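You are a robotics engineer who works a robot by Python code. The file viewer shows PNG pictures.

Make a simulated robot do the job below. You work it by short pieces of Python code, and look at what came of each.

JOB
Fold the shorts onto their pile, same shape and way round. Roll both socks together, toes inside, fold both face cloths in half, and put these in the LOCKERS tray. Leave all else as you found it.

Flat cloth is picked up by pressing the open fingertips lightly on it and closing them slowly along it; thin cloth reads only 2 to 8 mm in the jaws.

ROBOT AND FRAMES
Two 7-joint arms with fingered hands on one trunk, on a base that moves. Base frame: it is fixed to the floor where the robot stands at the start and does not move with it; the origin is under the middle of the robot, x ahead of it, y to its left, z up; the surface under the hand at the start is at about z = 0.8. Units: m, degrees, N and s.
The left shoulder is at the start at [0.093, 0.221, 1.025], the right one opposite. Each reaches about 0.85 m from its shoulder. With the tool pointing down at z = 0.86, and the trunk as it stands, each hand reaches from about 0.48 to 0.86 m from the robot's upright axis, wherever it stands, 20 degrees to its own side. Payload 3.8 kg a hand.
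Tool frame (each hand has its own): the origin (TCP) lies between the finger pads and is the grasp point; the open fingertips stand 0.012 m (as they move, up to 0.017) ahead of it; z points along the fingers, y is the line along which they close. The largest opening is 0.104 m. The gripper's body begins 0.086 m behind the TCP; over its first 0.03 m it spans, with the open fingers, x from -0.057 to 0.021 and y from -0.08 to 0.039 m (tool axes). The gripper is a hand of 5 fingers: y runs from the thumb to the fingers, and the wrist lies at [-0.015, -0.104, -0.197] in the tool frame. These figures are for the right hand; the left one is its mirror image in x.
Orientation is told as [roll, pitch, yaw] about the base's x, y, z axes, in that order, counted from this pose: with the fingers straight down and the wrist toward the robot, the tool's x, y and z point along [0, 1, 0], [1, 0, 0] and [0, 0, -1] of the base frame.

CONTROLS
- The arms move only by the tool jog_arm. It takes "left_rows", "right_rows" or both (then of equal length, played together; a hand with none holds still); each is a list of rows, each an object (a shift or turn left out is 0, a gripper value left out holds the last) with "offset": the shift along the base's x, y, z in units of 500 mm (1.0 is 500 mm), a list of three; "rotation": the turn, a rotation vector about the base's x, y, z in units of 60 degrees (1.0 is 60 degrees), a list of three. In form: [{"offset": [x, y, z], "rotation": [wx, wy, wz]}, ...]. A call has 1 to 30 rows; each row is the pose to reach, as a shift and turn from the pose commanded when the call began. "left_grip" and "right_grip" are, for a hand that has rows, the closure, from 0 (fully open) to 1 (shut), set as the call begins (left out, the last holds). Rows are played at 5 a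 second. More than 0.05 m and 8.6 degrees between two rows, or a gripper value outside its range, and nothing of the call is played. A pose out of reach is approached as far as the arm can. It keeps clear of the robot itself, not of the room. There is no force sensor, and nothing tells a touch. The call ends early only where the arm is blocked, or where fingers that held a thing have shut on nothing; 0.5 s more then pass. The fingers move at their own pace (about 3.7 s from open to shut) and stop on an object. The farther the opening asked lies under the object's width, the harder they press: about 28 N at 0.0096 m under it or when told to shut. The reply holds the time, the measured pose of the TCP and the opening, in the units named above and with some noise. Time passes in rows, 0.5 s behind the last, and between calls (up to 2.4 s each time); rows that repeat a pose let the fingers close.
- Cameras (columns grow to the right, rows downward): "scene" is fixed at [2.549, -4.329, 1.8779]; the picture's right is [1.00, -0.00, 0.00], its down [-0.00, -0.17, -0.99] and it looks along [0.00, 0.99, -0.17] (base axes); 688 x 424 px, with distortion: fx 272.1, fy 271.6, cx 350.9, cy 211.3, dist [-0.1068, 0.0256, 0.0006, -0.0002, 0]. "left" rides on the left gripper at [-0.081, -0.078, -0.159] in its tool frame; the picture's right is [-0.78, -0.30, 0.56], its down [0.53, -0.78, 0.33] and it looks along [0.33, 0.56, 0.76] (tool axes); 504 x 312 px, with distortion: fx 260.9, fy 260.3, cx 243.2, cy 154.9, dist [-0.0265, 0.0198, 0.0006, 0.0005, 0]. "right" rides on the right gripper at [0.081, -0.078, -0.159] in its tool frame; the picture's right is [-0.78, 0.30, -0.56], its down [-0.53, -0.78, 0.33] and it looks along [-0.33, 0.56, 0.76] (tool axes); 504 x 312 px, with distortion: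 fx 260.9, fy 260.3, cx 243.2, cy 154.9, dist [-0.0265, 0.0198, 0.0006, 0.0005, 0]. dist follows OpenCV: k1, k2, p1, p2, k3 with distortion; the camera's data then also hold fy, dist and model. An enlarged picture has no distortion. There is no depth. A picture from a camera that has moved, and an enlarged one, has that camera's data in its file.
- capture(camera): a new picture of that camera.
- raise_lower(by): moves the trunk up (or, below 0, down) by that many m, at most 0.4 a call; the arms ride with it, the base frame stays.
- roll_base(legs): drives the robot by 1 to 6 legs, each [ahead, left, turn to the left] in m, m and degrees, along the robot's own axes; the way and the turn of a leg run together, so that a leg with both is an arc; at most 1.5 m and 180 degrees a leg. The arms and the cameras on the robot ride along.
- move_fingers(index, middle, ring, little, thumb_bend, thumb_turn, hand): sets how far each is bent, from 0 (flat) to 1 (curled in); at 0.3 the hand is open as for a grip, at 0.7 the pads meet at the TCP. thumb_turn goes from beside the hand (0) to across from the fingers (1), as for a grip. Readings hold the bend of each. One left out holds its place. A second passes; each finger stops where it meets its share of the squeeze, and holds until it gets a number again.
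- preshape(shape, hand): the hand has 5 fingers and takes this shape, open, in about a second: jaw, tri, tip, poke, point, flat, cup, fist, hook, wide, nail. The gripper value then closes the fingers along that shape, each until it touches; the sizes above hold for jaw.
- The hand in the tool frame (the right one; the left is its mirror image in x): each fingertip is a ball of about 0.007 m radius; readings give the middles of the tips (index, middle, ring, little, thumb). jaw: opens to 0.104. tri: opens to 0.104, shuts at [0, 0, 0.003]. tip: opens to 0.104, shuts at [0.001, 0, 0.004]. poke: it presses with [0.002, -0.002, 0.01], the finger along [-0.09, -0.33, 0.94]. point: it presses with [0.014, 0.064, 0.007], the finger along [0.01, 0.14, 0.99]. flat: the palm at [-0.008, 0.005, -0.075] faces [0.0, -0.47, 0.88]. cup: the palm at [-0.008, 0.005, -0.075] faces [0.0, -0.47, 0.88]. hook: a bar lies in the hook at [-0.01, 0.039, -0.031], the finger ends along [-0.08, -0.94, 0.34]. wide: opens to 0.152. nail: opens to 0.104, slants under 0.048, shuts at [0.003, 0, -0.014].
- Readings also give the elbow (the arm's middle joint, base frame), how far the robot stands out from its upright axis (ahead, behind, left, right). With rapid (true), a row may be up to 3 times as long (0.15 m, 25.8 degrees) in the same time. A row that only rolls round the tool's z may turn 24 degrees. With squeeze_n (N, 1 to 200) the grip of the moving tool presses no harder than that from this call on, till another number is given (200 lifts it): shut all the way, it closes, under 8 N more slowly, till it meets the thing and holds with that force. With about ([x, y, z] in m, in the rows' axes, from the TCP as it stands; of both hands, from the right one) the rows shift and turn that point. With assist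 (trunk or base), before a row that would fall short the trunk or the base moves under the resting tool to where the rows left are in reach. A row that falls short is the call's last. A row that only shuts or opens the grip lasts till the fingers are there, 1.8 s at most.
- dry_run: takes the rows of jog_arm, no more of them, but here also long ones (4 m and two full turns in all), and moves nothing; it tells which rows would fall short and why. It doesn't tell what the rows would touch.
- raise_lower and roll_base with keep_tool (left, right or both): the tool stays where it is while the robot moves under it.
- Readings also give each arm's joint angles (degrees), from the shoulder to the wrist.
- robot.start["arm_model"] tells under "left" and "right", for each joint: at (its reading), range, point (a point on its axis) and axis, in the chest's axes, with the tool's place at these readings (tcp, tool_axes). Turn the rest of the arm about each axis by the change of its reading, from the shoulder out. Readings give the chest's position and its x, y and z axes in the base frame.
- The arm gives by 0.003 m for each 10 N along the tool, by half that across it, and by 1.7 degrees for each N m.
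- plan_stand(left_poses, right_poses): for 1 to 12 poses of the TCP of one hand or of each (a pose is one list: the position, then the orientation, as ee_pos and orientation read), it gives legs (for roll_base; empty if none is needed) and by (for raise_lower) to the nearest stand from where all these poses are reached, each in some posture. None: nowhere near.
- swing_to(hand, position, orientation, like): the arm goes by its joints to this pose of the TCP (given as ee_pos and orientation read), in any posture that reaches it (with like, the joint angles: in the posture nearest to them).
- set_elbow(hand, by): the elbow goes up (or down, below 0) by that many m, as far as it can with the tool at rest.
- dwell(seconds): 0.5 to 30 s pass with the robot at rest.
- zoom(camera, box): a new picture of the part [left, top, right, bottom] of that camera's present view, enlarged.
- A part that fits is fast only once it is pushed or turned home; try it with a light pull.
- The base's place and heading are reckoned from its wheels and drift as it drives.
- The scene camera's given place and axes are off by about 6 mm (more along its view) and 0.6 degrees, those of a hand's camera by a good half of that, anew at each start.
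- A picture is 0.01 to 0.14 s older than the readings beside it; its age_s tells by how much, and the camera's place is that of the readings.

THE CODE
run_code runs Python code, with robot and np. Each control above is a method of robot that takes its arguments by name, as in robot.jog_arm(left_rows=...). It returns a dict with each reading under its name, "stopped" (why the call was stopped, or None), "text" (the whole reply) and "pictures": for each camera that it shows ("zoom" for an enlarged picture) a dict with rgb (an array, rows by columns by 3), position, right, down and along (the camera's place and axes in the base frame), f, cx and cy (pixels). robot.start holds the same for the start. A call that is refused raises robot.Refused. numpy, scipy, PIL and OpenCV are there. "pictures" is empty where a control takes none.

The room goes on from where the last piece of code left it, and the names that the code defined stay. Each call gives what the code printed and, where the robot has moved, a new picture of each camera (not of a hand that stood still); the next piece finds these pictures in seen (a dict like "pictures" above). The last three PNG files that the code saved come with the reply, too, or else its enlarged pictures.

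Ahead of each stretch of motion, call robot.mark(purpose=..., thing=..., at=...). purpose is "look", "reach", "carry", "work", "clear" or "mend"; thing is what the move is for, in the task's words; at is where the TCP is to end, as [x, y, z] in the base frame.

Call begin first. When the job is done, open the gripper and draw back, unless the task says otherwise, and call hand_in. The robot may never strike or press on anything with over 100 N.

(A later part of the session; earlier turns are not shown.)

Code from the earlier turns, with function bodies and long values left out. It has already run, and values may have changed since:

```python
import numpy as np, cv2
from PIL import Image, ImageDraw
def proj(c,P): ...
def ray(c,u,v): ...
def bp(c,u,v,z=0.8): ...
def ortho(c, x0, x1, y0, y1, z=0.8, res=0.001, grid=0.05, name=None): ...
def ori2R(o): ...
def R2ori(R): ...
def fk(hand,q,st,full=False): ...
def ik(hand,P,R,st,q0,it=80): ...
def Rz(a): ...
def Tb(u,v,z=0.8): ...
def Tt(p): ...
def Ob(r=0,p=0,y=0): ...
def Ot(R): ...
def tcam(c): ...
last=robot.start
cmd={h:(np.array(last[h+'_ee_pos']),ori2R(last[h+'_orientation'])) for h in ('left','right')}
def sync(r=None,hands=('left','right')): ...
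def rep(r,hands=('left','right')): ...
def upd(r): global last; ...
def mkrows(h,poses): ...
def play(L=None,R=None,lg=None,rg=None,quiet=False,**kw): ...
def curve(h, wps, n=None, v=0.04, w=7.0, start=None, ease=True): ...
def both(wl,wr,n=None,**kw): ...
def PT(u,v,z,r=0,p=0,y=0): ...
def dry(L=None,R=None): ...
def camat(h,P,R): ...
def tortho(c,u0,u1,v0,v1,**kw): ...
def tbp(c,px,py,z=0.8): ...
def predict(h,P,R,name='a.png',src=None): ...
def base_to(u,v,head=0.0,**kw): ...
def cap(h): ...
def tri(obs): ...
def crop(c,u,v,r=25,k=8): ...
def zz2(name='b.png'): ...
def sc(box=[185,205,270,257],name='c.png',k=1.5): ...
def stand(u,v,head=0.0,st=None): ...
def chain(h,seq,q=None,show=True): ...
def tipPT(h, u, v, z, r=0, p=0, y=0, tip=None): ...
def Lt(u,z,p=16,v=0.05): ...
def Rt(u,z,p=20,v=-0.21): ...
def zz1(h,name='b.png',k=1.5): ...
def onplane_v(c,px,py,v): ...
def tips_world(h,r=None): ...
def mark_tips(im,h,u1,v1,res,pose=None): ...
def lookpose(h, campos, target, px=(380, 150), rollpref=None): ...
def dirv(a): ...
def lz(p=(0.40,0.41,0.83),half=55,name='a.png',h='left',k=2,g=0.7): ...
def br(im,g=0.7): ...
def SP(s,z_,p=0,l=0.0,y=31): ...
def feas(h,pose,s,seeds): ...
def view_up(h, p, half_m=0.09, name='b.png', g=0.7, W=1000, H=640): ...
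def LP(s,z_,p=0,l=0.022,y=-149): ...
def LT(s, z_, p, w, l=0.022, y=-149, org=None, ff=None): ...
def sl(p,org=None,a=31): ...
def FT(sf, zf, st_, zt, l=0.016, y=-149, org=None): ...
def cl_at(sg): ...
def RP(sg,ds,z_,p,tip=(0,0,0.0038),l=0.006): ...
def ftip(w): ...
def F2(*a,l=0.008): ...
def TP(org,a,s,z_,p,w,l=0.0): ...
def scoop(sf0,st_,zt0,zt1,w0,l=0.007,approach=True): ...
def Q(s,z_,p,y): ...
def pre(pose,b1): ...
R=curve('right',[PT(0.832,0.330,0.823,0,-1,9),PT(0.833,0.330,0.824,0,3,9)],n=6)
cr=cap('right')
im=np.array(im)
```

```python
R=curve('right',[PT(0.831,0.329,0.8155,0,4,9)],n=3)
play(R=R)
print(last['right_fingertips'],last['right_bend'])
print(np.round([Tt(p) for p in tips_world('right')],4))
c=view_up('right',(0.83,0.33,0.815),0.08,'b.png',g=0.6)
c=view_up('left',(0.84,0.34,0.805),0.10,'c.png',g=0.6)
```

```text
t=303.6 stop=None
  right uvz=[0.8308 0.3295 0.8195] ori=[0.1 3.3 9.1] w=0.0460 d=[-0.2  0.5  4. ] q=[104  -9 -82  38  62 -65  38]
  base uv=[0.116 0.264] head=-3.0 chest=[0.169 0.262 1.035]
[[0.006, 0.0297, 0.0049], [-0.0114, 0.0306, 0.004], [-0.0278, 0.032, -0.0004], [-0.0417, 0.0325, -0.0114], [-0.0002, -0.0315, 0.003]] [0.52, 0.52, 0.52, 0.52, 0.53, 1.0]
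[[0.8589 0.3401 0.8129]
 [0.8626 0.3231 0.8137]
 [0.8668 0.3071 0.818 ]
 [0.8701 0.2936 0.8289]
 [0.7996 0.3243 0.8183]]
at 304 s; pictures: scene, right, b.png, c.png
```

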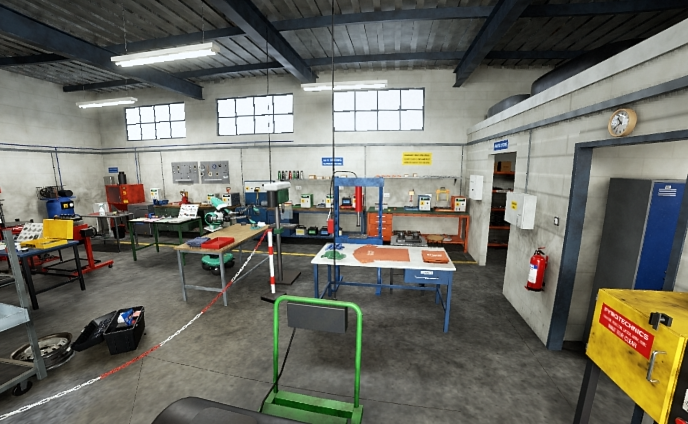

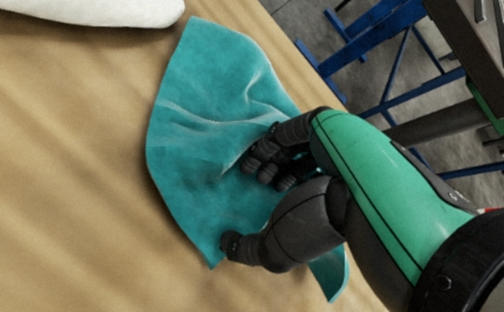

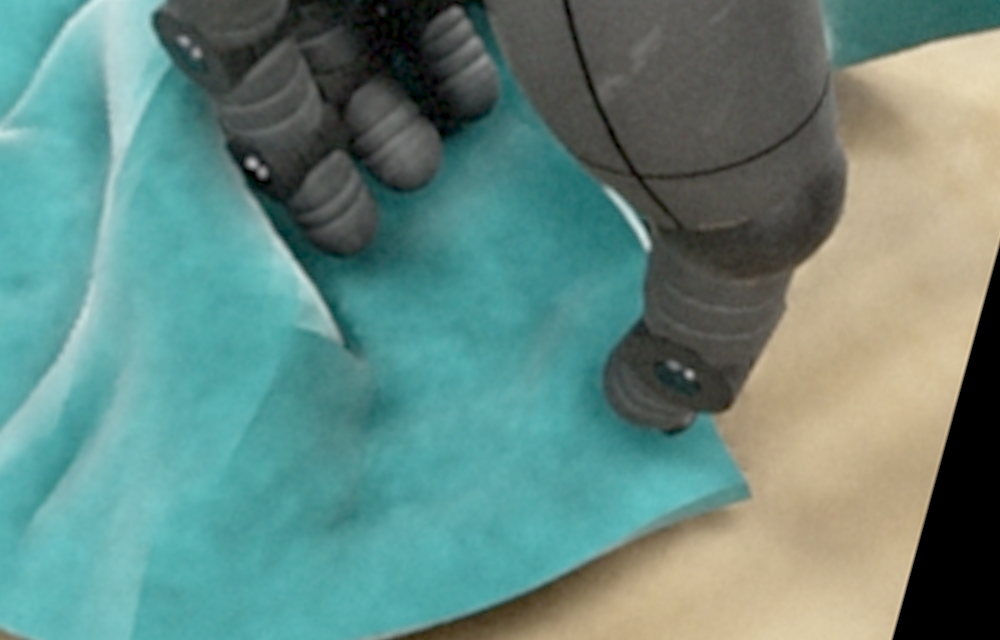

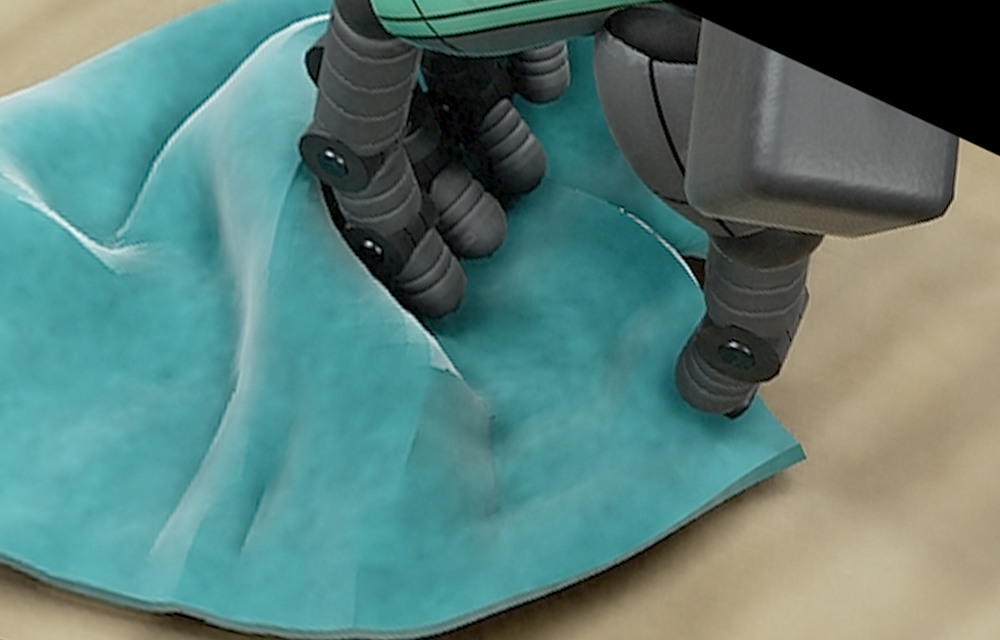

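```python
R=curve('right',[PT(0.831,0.329,0.8148,0,-0.6,9)],n=3)
play(R=R)
print(last['right_fingertips'],last['right_bend'])
print(np.round([Tt(p) for p in tips_world('right')],4))
```

```text
t=304.7 stop=None
  right uvz=[0.8306 0.3295 0.8182] ori=[ 0.  -0.9  9.2] w=0.0452 d=[-0.4  0.5  3.4] q=[103  -4 -84  48  57 -63  45]
  base uv=[0.116 0.264] head=-3.0 chest=[0.169 0.262 1.035]
[[0.006, 0.0297, 0.0049], [-0.0115, 0.0304, 0.0036], [-0.0278, 0.032, -0.0004], [-0.0417, 0.0325, -0.0114], [-0.0002, -0.0315, 0.003]] [0.52, 0.52, 0.52, 0.52, 0.53, 1.0]
[[0.8591 0.3402 0.8138]
 [0.8625 0.323  0.8151]
 [0.8666 0.3072 0.8191]
 [0.8692 0.2935 0.8301]
 [0.7996 0.3243 0.8147]]
at 305 s; pictures: scene, right
```

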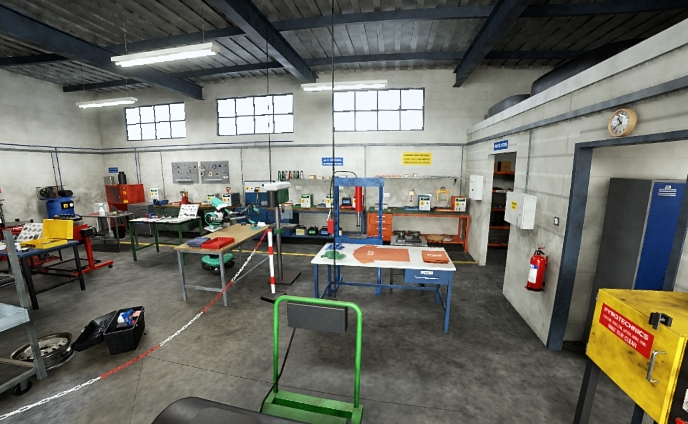

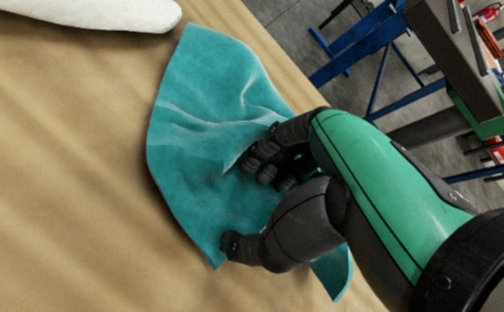

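```python
for yw,rl in [(45,0),(45,-5),(50,-5),(55,0),(60,0)]:
    pose=tipPT('right',0.799,0.325,0.8135,rl,-1,yw,tip=(0,-0.0285,0.003))
    print(yw,rl,np.round(Tt(pose[0]),3))
    dry(R=curve('right',[pose]))
```

```text
45 0 [0.819 0.345 0.817]
every row is in reach
right fingertips at the last pose, as now bent (base frame): [[0.879, 0.251, 0.814], [0.889, 0.238, 0.814], [0.9, 0.224, 0.818], [0.909, 0.214, 0.83], [0.834, 0.21, 0.814]]
45 -5 [0.819 0.345 0.817]
every row is in reach
right fingertips at the last pose, as now bent (base frame): [[0.879, 0.251, 0.813], [0.889, 0.237, 0.815], [0.9, 0.225, 0.82], [0.908, 0.215, 0.833], [0.834, 0.21, 0.814]]
50 -5 [0.817 0.347 0.817]
every row is in reach
right fingertips at the last pose, as now bent (base frame): [[0.875, 0.255, 0.813], [0.886, 0.242, 0.815], [0.898, 0.23, 0.82], [0.907, 0.221, 0.833], [0.834, 0.209, 0.814]]
55 0 [0.815 0.348 0.817]
every row is in reach
right fingertips at the last pose, as now bent (base frame): [[0.871, 0.258, 0.814], [0.884, 0.246, 0.814], [0.897, 0.235, 0.818], [0.907, 0.227, 0.83], [0.834, 0.209, 0.814]]
60 0 [0.813 0.35  0.817]
every row is in reach
right fingertips at the last pose, as now bent (base frame): [[0.867, 0.261, 0.814], [0.88, 0.25, 0.814], [0.894, 0.241, 0.818], [0.906, 0.233, 0.83], [0.834, 0.209, 0.814]]
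at 305 s; pictures: scene
```

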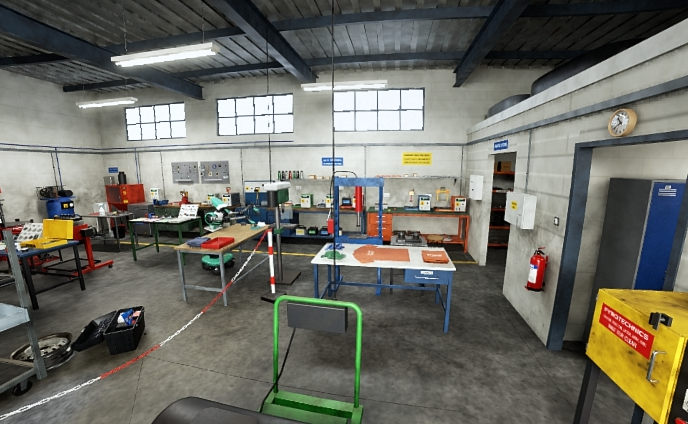

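```python
tt=(0,-0.0305,0.003)
robot.mark(purpose='mend',thing='teal face cloth',at=Tb(0.817,0.350,0.815).tolist())
W=[tipPT('right',0.798,0.324,0.832,0,-3,12,tip=tt),tipPT('right',0.798,0.324,0.838,0,-4,32,tip=tt),tipPT('right',0.799,0.325,0.830,-2,-2,52,tip=tt),tipPT('right',0.799,0.325,0.8118,-2,-0.7,54,tip=tt)]
R=curve('right',W,v=0.012,w=7)
print(len(R))
play(R=R)
print(last['right_fingertips'],last['right_bend'])
print(np.round([Tt(p) for p in tips_world('right')],4))
c=view_up('right',(0.82,0.35,0.815),0.08,'b.png',g=0.6)
c=view_up('left',(0.83,0.35,0.805),0.10,'c.png',g=0.6)
```

```text
11
t=307.4 stop=None
  right uvz=[0.8162 0.3505 0.8163] ori=[-2.2 -0.9 54.2] w=0.0452 d=[-0.7  0.8  1.1] q=[102  -4 -80  38  88 -56 -19]
  base uv=[0.116 0.264] head=-3.0 chest=[0.17  0.262 1.035]
[[0.006, 0.0297, 0.0049], [-0.0115, 0.0304, 0.0036], [-0.0278, 0.032, -0.0004], [-0.0417, 0.0325, -0.0114], [-0.0002, -0.0315, 0.003]] [0.52, 0.52, 0.52, 0.52, 0.53, 1.0]
[[0.8289 0.378  0.8116]
 [0.8434 0.3684 0.8136]
 [0.8574 0.3602 0.8183]
 [0.8685 0.3526 0.8298]
 [0.798  0.3248 0.8128]]
at 307 s; pictures: scene, right, b.png, c.png
```

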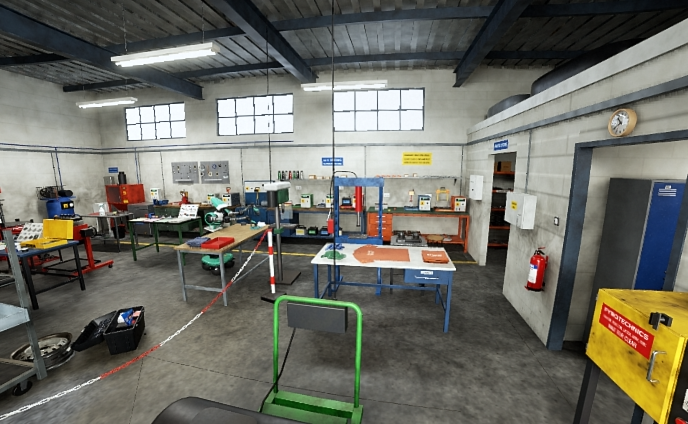

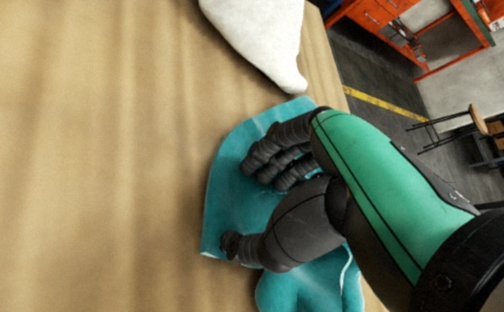

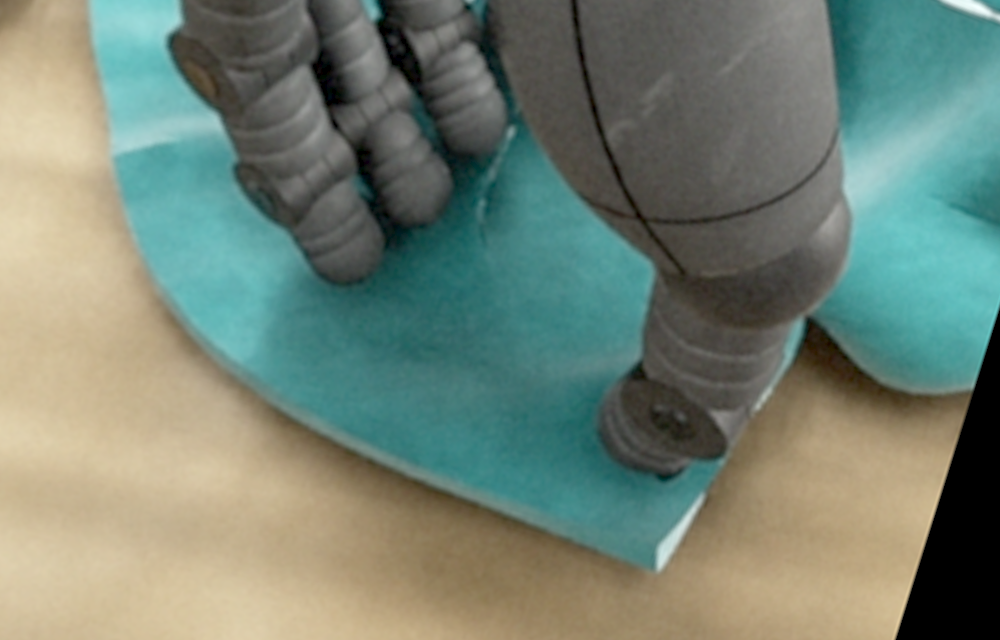

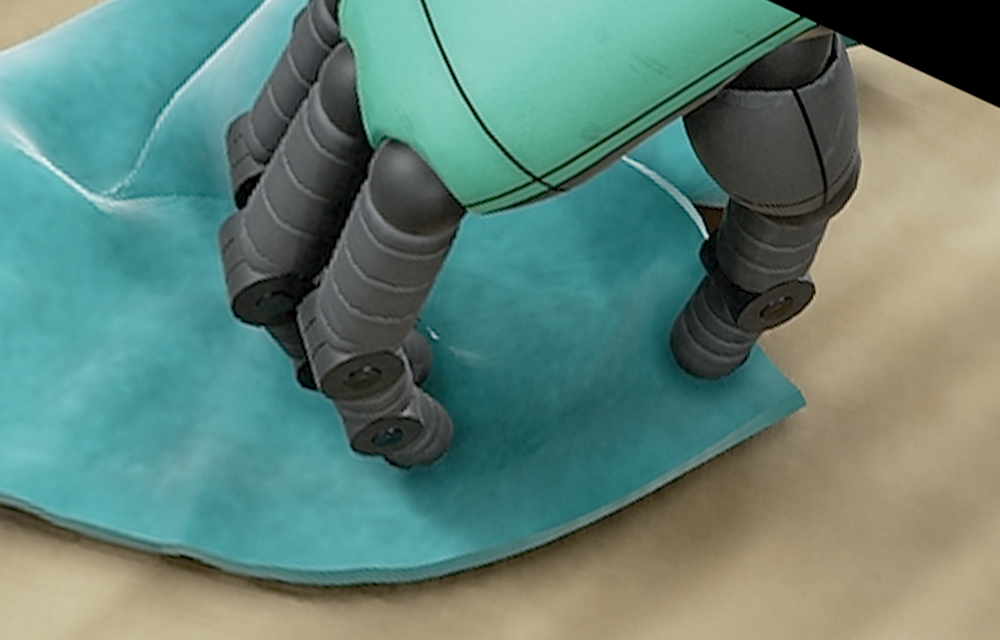

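```python
rep(last,['right'])
P0=Tt(cmd['right'][0]);print(P0)
R=[PT(P0[0],P0[1],0.8138,-1,-1.2,54),PT(P0[0],P0[1],0.8132,-1,-1.3,54)]
play(R=R)
print(last['right_fingertips'])
print(np.round([Tt(p) for p in tips_world('right')],4))
```

```text
t=307.4 stop=None
  right uvz=[0.8162 0.3505 0.8163] ori=[-2.2 -0.9 54.2] w=0.0452 d=[-0.7  0.8  1.1] q=[102  -4 -80  38  88 -56 -19]
  base uv=[0.116 0.264] head=-3.0 chest=[0.17  0.262 1.035]
[0.81681988 0.34970508 0.81517057]
t=308.3 stop=None
  right uvz=[0.8164 0.3503 0.8155] ori=[-1.4 -1.5 54.2] w=0.0467 d=[-0.4  0.6  2.3] q=[103  -4 -82  38  92 -54 -19]
  base uv=[0.116 0.264] head=-3.0 chest=[0.17  0.262 1.035]
[[0.006, 0.0297, 0.0049], [-0.0095, 0.0292, 0.0039], [-0.028, 0.0303, -0.0004], [-0.0417, 0.0325, -0.0114], [-0.0002, -0.0307, 0.0018]]
[[0.8291 0.378  0.8112]
 [0.8413 0.3685 0.8126]
 [0.8568 0.3585 0.8174]
 [0.8688 0.3522 0.8288]
 [0.7987 0.3253 0.8129]]
at 308 s; pictures: scene
```

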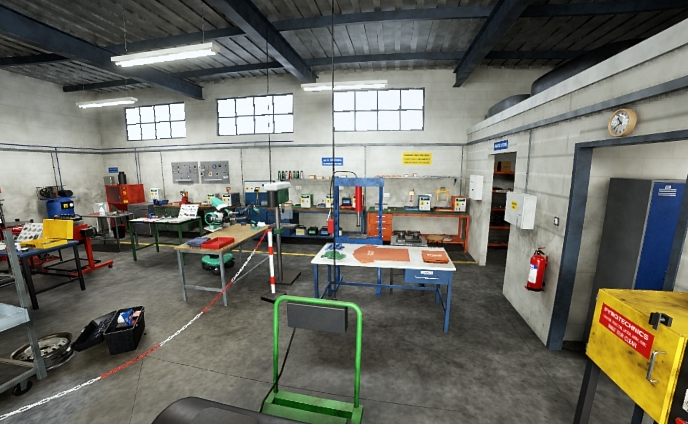

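```python
R=curve('right',[PT(P0[0],P0[1],0.8125,-1,0.0,54)],n=5,ease=False)
play(R=R,rg=1-0.022/0.104)
print(last['right_fingertips'])
print(np.round([Tt(p) for p in tips_world('right')],4))
c=view_up('right',(0.82,0.35,0.815),0.07,'b.png',g=0.6)
c=view_up('left',(0.82,0.35,0.81),0.08,'c.png',g=0.6)
```

```text
t=309.8 stop=None
  right uvz=[0.8165 0.3509 0.8153] ori=[-1.4 -0.4 54.3] w=0.0163 d=[-0.3  1.1  2.8] q=[103  -6 -82  35  92 -56 -20]
  base uv=[0.116 0.264] head=-3.0 chest=[0.169 0.262 1.035]
[[0.0061, 0.0129, 0.0031], [-0.0113, 0.0154, 0.0029], [-0.0271, 0.0118, 0.0008], [-0.042, 0.0137, -0.0122], [0.0017, -0.0098, 0.0013]]
[[0.8192 0.3649 0.8121]
 [0.8347 0.3567 0.8128]
 [0.8454 0.3446 0.8152]
 [0.8583 0.3376 0.8286]
 [0.8094 0.3439 0.8139]]
at 310 s; pictures: scene, right, b.png, c.png
```

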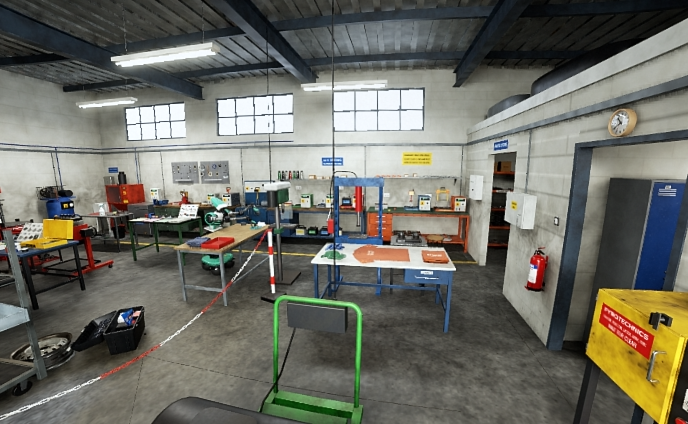

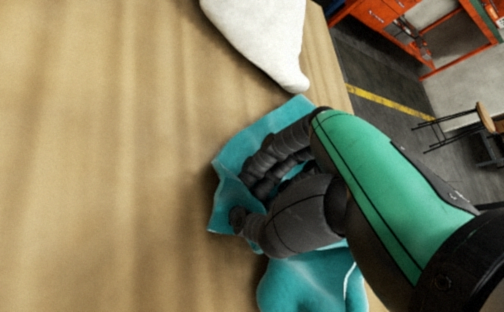

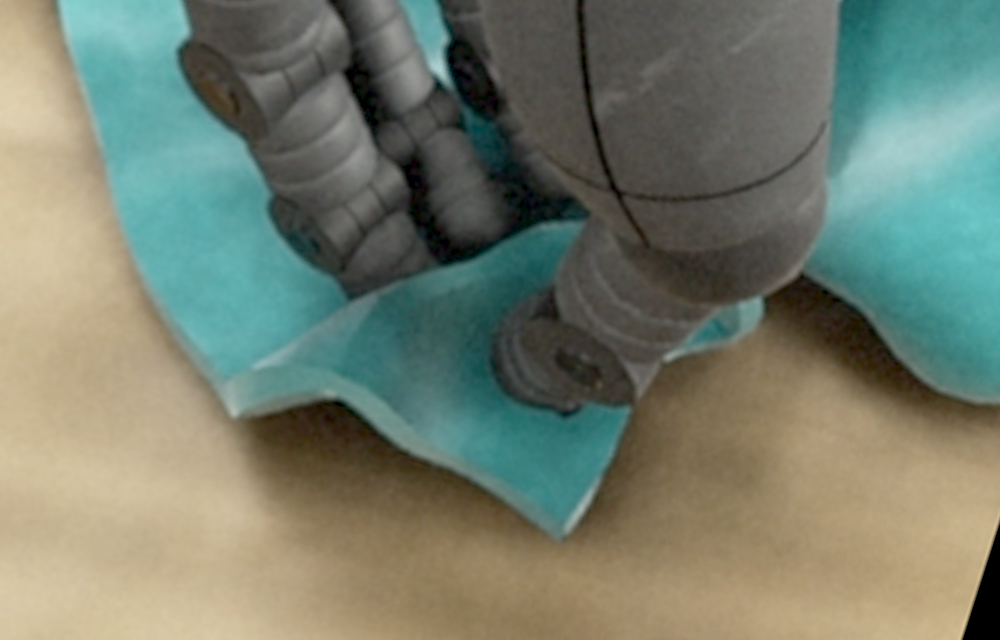

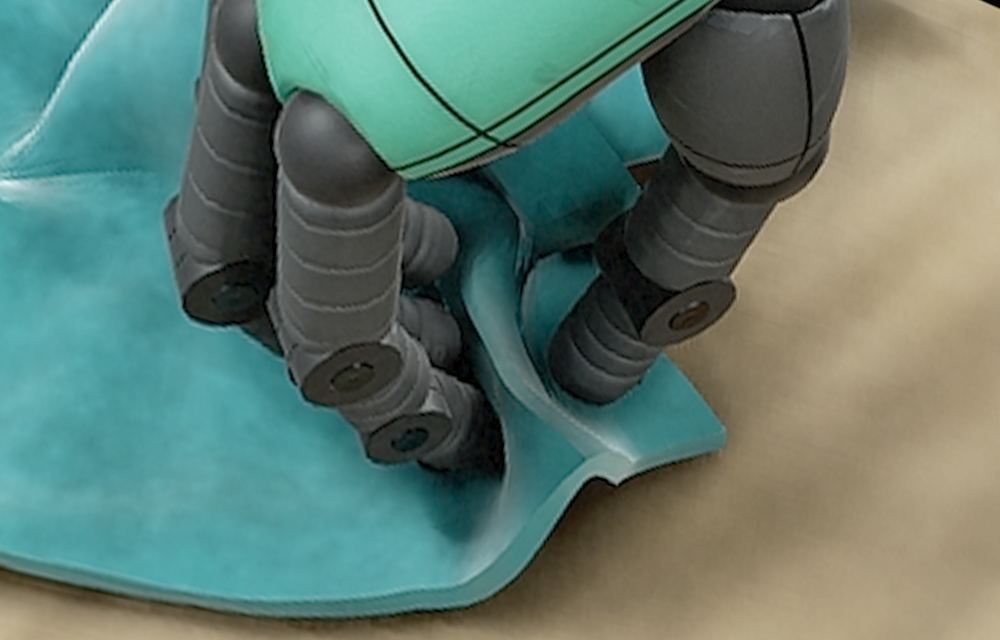

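```python
R=[PT(P0[0],P0[1],0.8128,-1,0.5,54),PT(P0[0],P0[1],0.8132,-1,1,54),PT(P0[0],P0[1],0.8136,-1,1,54),PT(P0[0],P0[1],0.814,-1,1,54),PT(P0[0],P0[1],0.8145,-1,1,54)]
play(R=R,rg=1.0)
print(last['right_fingertips'])
robot.mark(purpose='work',thing='teal face cloth',at=Tb(0.80,0.33,0.86).tolist())
R=curve('right',[PT(0.80,0.33,0.86,0,0,54)],n=5)
play(R=R)
print(last['right_fingertips'])
c=view_up('right',(0.81,0.35,0.845),0.10,'b.png',g=0.6)
c=view_up('left',(0.85,0.35,0.82),0.16,'c.png',g=0.7)
```

```text
t=311.7 stop=None
  right uvz=[0.816  0.3506 0.8161] ori=[-1.2  0.9 53.9] w=0.0049 d=[-0.8  0.9  1.6] q=[104  -8 -82  32  92 -57 -21]
  base uv=[0.116 0.264] head=-3.1 chest=[0.17  0.262 1.035]
[[0.0021, 0.0094, 0.0031], [-0.0109, 0.0085, 0.0034], [-0.0277, 0.0048, 0.0003], [-0.0427, 0.0068, -0.0118], [-0.0011, -0.0078, 0.0023]]
t=313.3 stop=None
  right uvz=[0.7993 0.3298 0.8609] ori=[-0.   0.2 54.1] w=0.0046 d=[-0.7 -0.2  0.9] q=[108   3 -83  48  94 -60 -13]
  base uv=[0.116 0.264] head=-3.0 chest=[0.17  0.262 1.034]
[[0.0002, 0.0101, 0.0043], [-0.0114, 0.0092, 0.0035], [-0.0266, 0.0044, -0.0005], [-0.0434, 0.0051, -0.0132], [-0.0011, -0.0078, 0.0023]]
at 313 s; pictures: scene, right, b.png, c.png
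```

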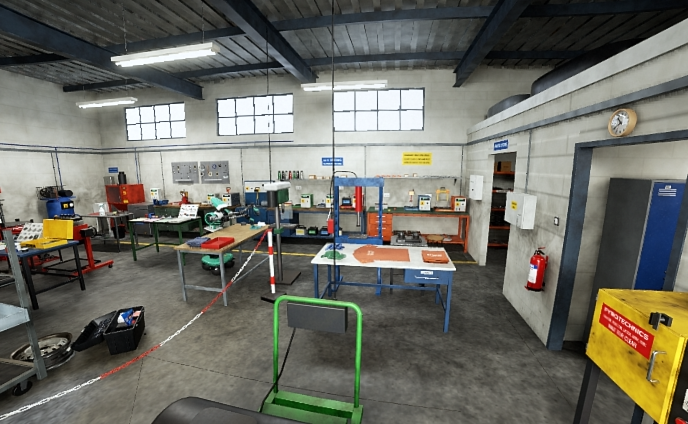

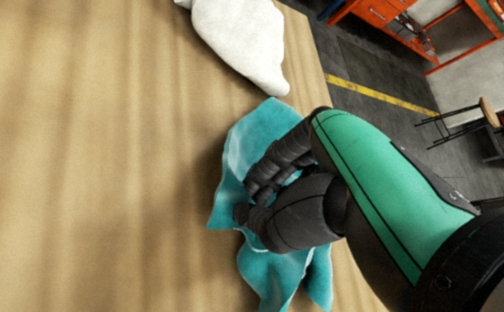

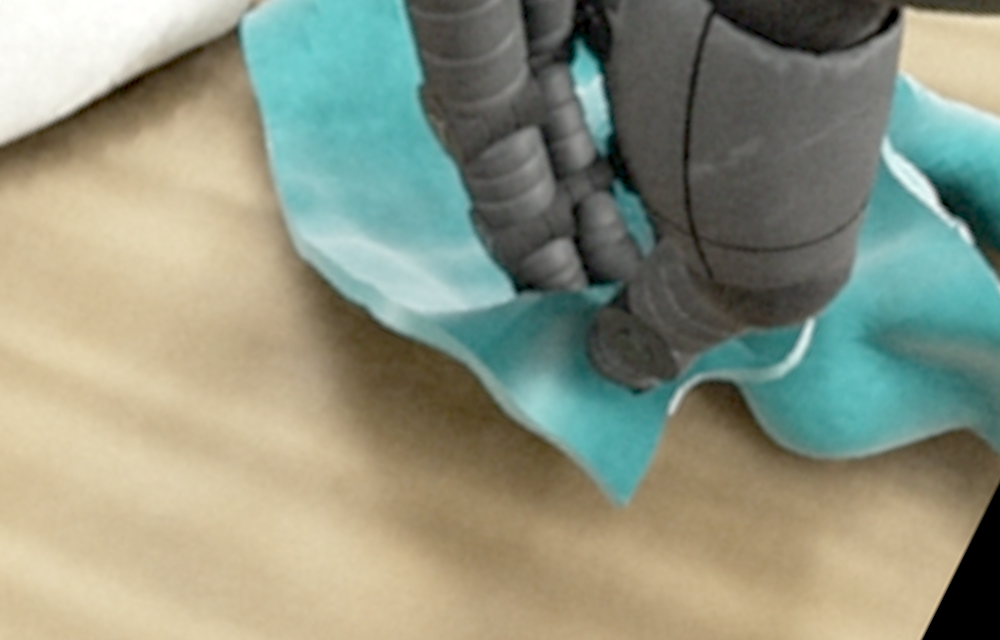

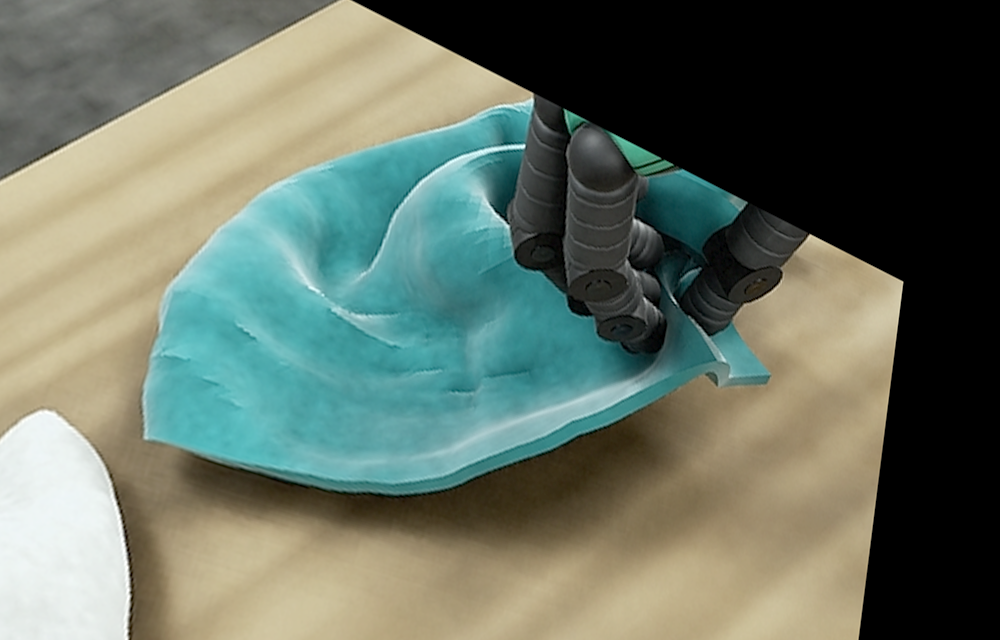

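```python
robot.mark(purpose='work',thing='teal face cloth',at=Tb(0.81,0.20,1.125).tolist())
WR=[PT(0.79,0.27,0.99,0,-2,54),PT(0.81,0.20,1.125,0,-8,54)]
WL=[PT(0.72,0.52,1.03,0,-5,-50)]
L,R=both(WL,WR,v=0.028)
print(len(R));dry(L,R)
dry(R=curve('right',WR+[PT(0.70,0.13,0.97,0,-4,58),PT(0.565,0.045,0.825,0,0,62)]))
```

```text
13
every row is in reach
left fingertips at the last pose, as now bent (base frame): [[0.797, 0.385, 1.029], [0.812, 0.393, 1.029], [0.826, 0.402, 1.033], [0.839, 0.408, 1.046], [0.767, 0.444, 1.024]]
right fingertips at the last pose, as now bent (base frame): [[0.836, 0.094, 1.123], [0.844, 0.084, 1.124], [0.851, 0.07, 1.126], [0.862, 0.058, 1.138], [0.824, 0.08, 1.122]]
every row is in reach
right fingertips at the last pose, as now bent (base frame): [[0.57, -0.025, 0.821], [0.58, -0.033, 0.822], [0.589, -0.046, 0.825], [0.603, -0.055, 0.837], [0.561, -0.041, 0.823]]
at 313 s; pictures: scene
```

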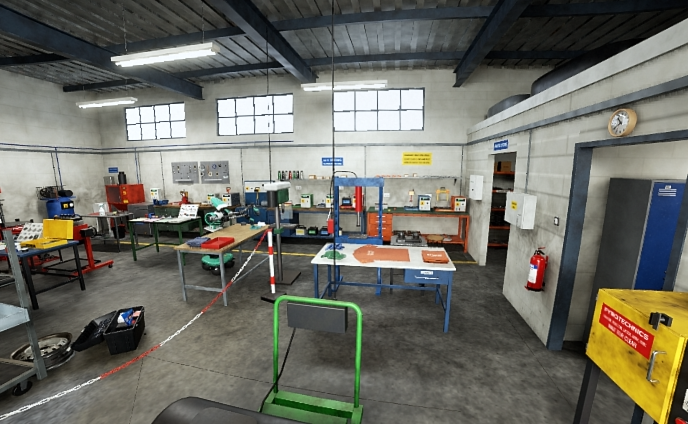

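```python
WL=[PT(0.69,0.48,1.03,0,-5,-62)]
L,R=both(WL,WR,v=0.028)
play(L,R)
print(last['right_fingertips'])
z=sc([222,195,272,240],'c.png',1.2)
c=view_up('left',(0.81,0.20,0.97),0.30,'b.png',g=0.7)
```

```text
t=316.4 stop=None
  left uvz=[0.6891 0.4806 1.0301] ori=[  0.   -4.8 -62.1] w=0.0517 d=[-0.9  0.6  0.1] q=[ 94  54 -36  90  99 -94 -23]
  right uvz=[0.8094 0.2007 1.1247] ori=[ 0.1 -7.8 54.1] w=0.0015 d=[-0.6  0.7 -0.3] q=[130   3 -67  22 102 -83 -32]
  base uv=[0.116 0.264] head=-3.0 chest=[0.17  0.262 1.035]
[[0.0081, 0.0099, 0.0044], [-0.0096, 0.0102, 0.0037], [-0.0274, 0.0024, 0.0006], [-0.0434, 0.0051, -0.0132], [0.0034, -0.0081, 0.0017]]
at 317 s; pictures: scene, right, left, c.png, b.png
```

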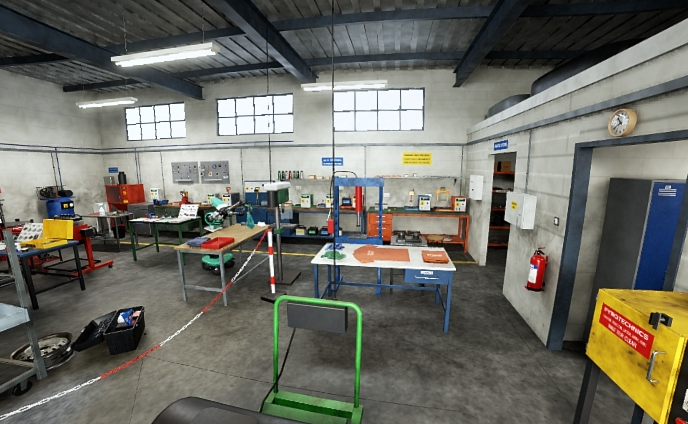

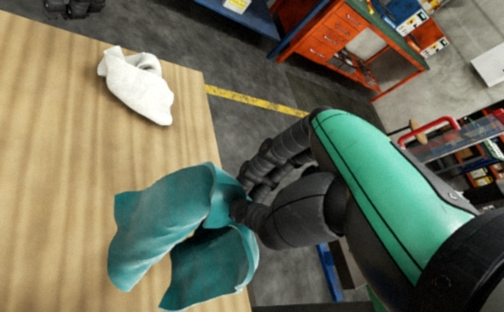

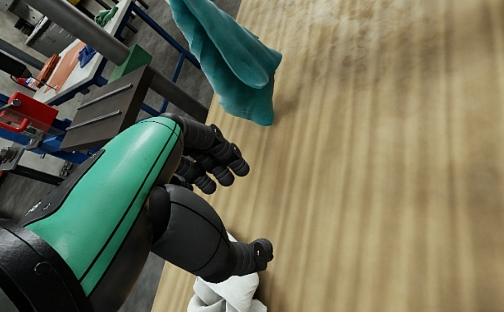

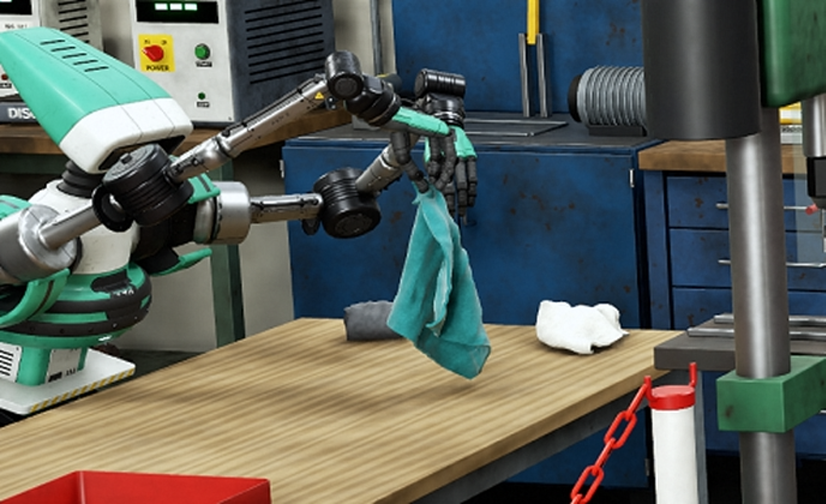

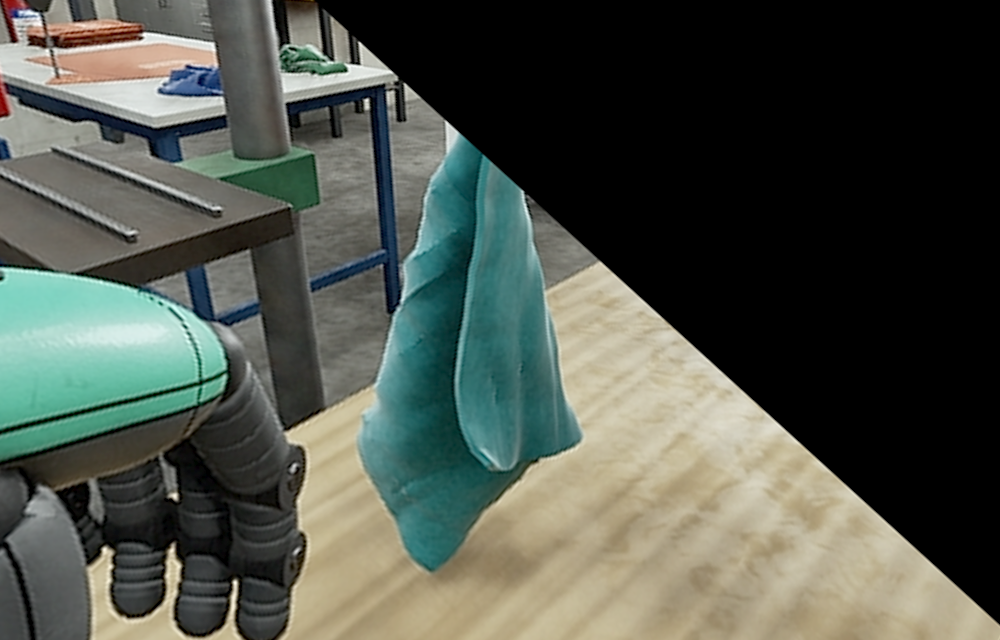

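```python
zr=robot.zoom(camera='right',box=[80,140,290,312])['pictures']['zoom']
Image.fromarray(br(cv2.resize(zr['rgb'],None,fx=2,fy=2,interpolation=cv2.INTER_CUBIC),0.6)).save('a.png');print(zr['rgb'].shape)
vl=view_up('left',(0.83,0.20,0.95),0.19,'b.png',g=0.55,W=900,H=800)
z=sc([240,205,258,232],'c.png',2)
print(z['rgb'].shape)
```

```text
(313, 504, 3)
(420, 688, 3)
at 320 s; pictures: a.png, b.png, c.png
```

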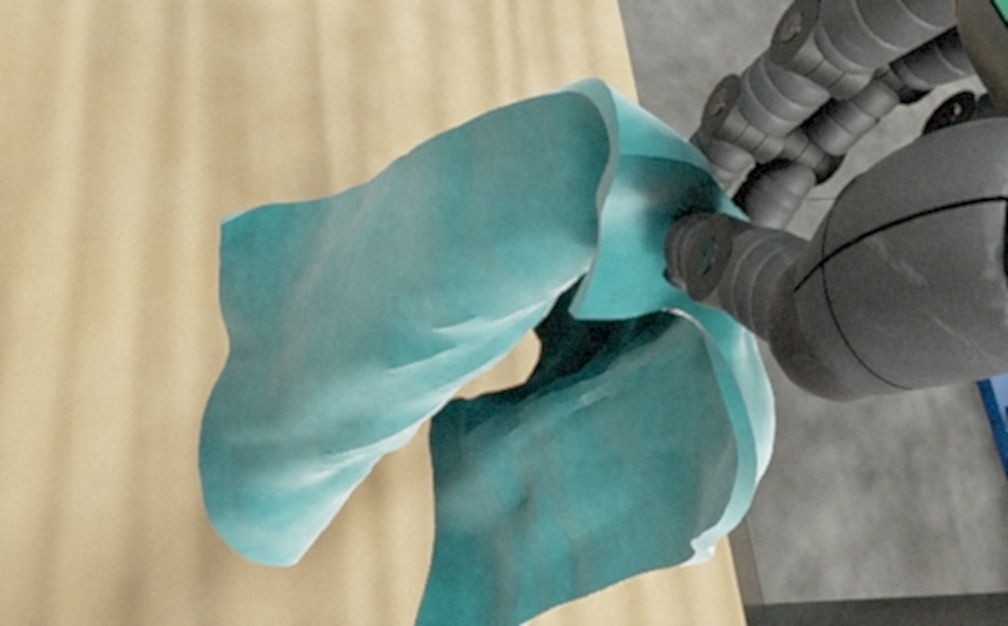

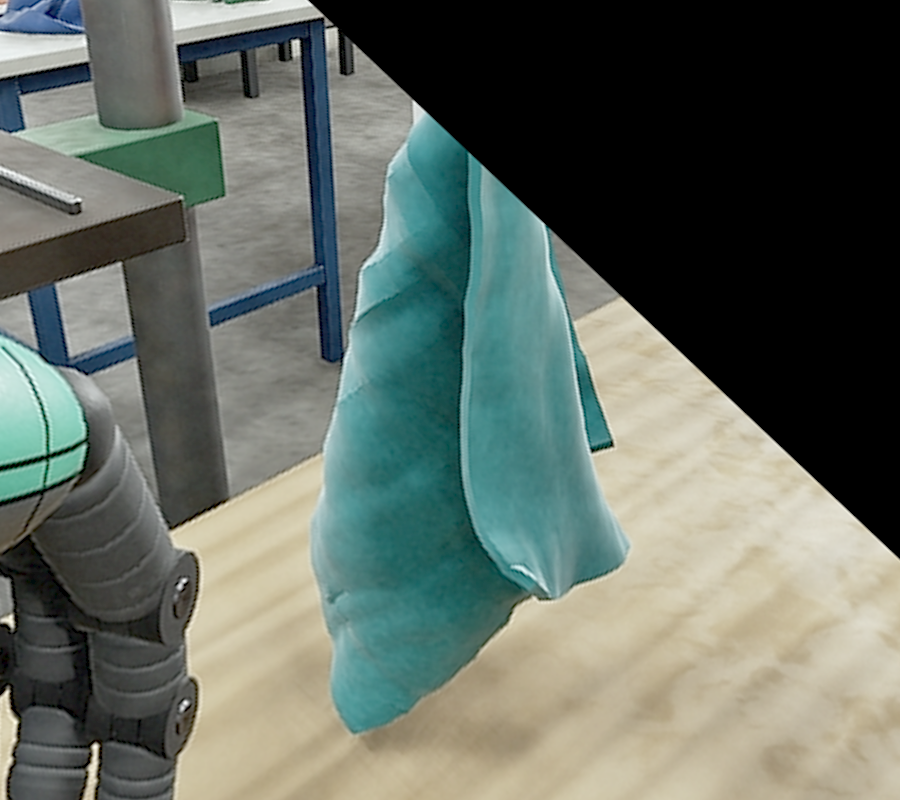

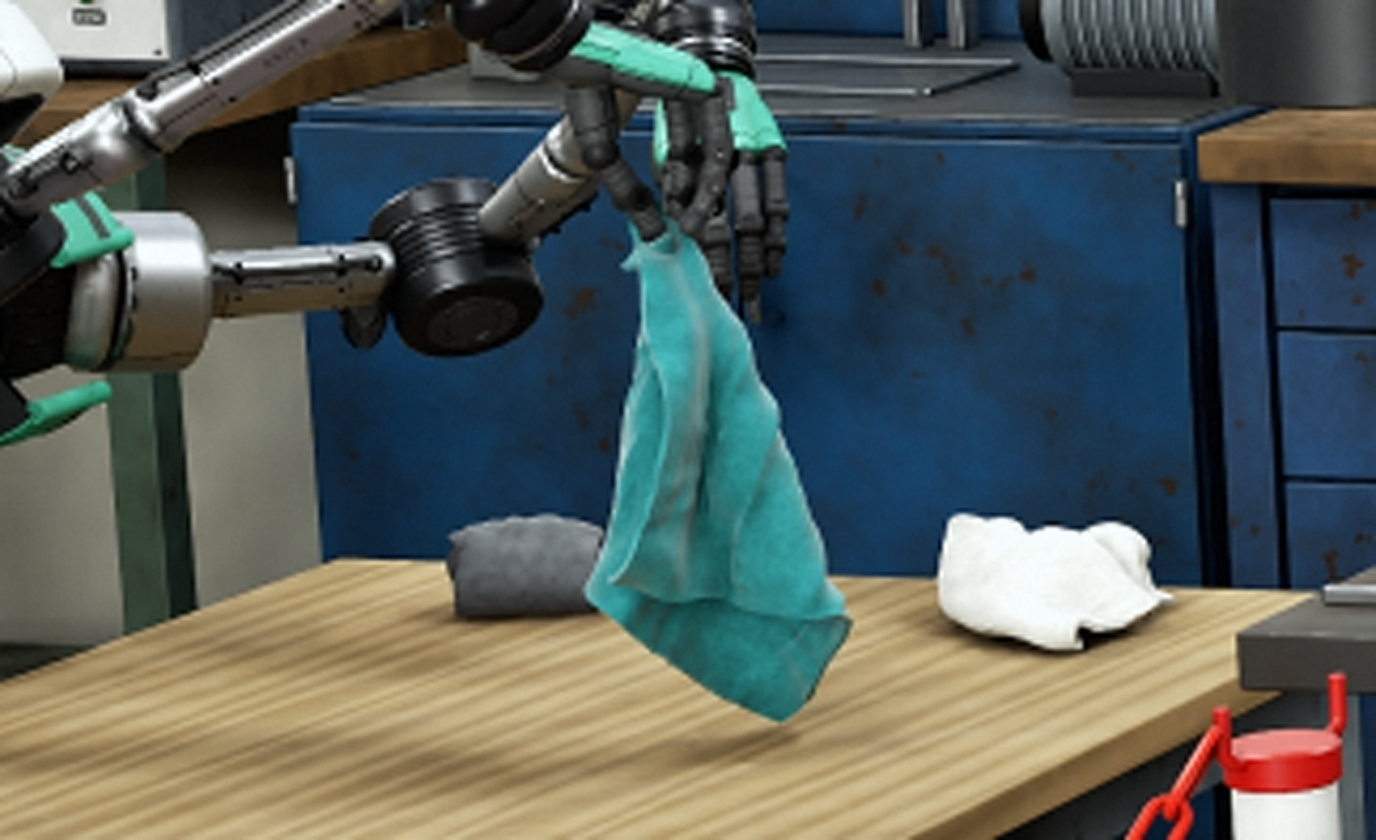

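```python
rep(last)
print('C3',tri([(zr,222/2,222/2),(vl,552,598)]))
print('fold',tri([(zr,280/2,566/2),(vl,628,550)]),tri([(zr,205/2,480/2),(vl,628,550)]))
print('C4 on z',[np.round(tbp(vl,355,733,z),3) for z in (0.81,0.82,0.83)])
print('C1',tri([(z,610/2,582/2),(vl,610,447)]))
print('C4',tri([(z,780/2,720/2),(vl,355,733)]))
# edge points: intersect rays of left view with silhouette in right view
edgeR=np.array([(222,222),(265,207),(330,198),(365,182),(410,150),(480,115),(560,90),(595,80)])/2
def ray_t(c,px,py):
    c=tcam(c);return c['position'],ray(c,px,py)
for px,py in [(530,580),(510,572),(485,545),(470,510),(463,450),(465,350),(468,250),(472,170)]:
    o,d=ray_t(vl,px,py);ts=np.linspace(0.25,0.55,600);Q=o+ts[:,None]*d
    uv=proj(tcam(zr),Q)
    E=np.vstack([np.linspace(edgeR[i],edgeR[i+1],30) for i in range(len(edgeR)-1)])
    D=np.linalg.norm(uv[:,None]-E[None],axis=2);i,j=np.unravel_index(np.nanargmin(D),D.shape)
    print((px,py),np.round(Q[i],3),round(D[i,j],1),np.round(E[j]*2))
print(Tt(vl['position']),Tt(zr['position']))
```

```text
t=316.4 stop=None
  left uvz=[0.6891 0.4806 1.0301] ori=[  0.   -4.8 -62.1] w=0.0517 d=[-0.9  0.6  0.1] q=[ 94  54 -36  90  99 -94 -23]
  right uvz=[0.8094 0.2007 1.1247] ori=[ 0.1 -7.8 54.1] w=0.0015 d=[-0.6  0.7 -0.3] q=[130   3 -67  22 102 -83 -32]
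  base uv=[0.116 0.264] head=-3.0 chest=[0.17  0.262 1.035]
C3 (array([0.7518, 0.2633, 0.9331]), [array([-24.8,  10.9]), array([-39.6, -20.3])])
fold (array([0.776 , 0.155 , 0.8759]), [array([-17.1,  10.9]), array([-24. , -10.2])]) (array([0.7539, 0.1889, 0.9038]), [array([-11.8,   6.9]), array([-16.7,  -6.6])])
C4 on z [array([0.831, 0.267, 0.81 ]), array([0.824, 0.274, 0.82 ]), array([0.817, 0.281, 0.83 ])]
C1 (array([0.7963, 0.1456, 0.9143]), [array([-11.6,   0.7]), array([-27.6,  -1.9])])
C4 (array([0.8411, 0.2641, 0.8031]), [array([-5. ,  1.5]), array([-12. ,  -3.1])])
(530, 580) [0.747 0.259 0.932] 37.9 [222. 222.]
(510, 572) [0.754 0.262 0.934] 24.2 [222. 222.]
(485, 545) [0.763 0.265 0.943] 3.3 [222. 222.]
(470, 510) [0.77  0.265 0.955] 0.3 [249. 213.]
(463, 450) [0.777 0.26  0.975] 0.2 [290. 204.]
(465, 350) [0.782 0.252 1.009] 0.2 [348. 190.]
(468, 250) [0.784 0.248 1.044] 0.5 [399. 158.]
(472, 170) [0.785 0.245 1.07 ] 0.3 [446. 132.]
[0.57366484 0.52393764 1.1819    ] [0.68589337 0.16728592 1.2725    ]
at 320 s; pictures: none, as the robot has not moved
```

```python
robot.mark(purpose='reach',thing='teal face cloth',at=Tb(0.757,0.245,0.947).tolist())
WL=[PT(0.725,0.39,1.01,-22,-3,-35),PT(0.752,0.305,0.972,-45,0,-10)]
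L=curve('left',WL,v=0.03);print(len(L))
dry(L+curve('left',[PT(0.757,0.245,0.947,-45,0,-10)],start=L[-1]))
play(L)
vl2=view_up('left',(0.76,0.25,0.945),0.12,'b.png',g=0.55,W=900,H=800)
zr2=robot.zoom(camera='right',box=[40,80,290,312])['pictures']['zoom']
Image.fromarray(br(cv2.resize(zr2['rgb'],None,fx=2,fy=2,interpolation=cv2.INTER_CUBIC),0.6)).save('a.png')
```

```text
12
every row is in reach
left fingertips at the last pose, as now bent (base frame): [[0.811, 0.121, 0.949], [0.816, 0.132, 0.937], [0.821, 0.146, 0.928], [0.829, 0.163, 0.926], [0.75, 0.146, 0.945]]
t=323.0 stop=None
  left uvz=[0.7514 0.3056 0.9722] ori=[-45.   -0.1 -10.1] w=0.0517 d=[-0.6  0.6  0.2] q=[ 83  44 -44  96  82 -64  50]
  base uv=[0.116 0.264] head=-3.0 chest=[0.17  0.262 1.035]
at 324 s; pictures: scene, left, b.png, a.png
```

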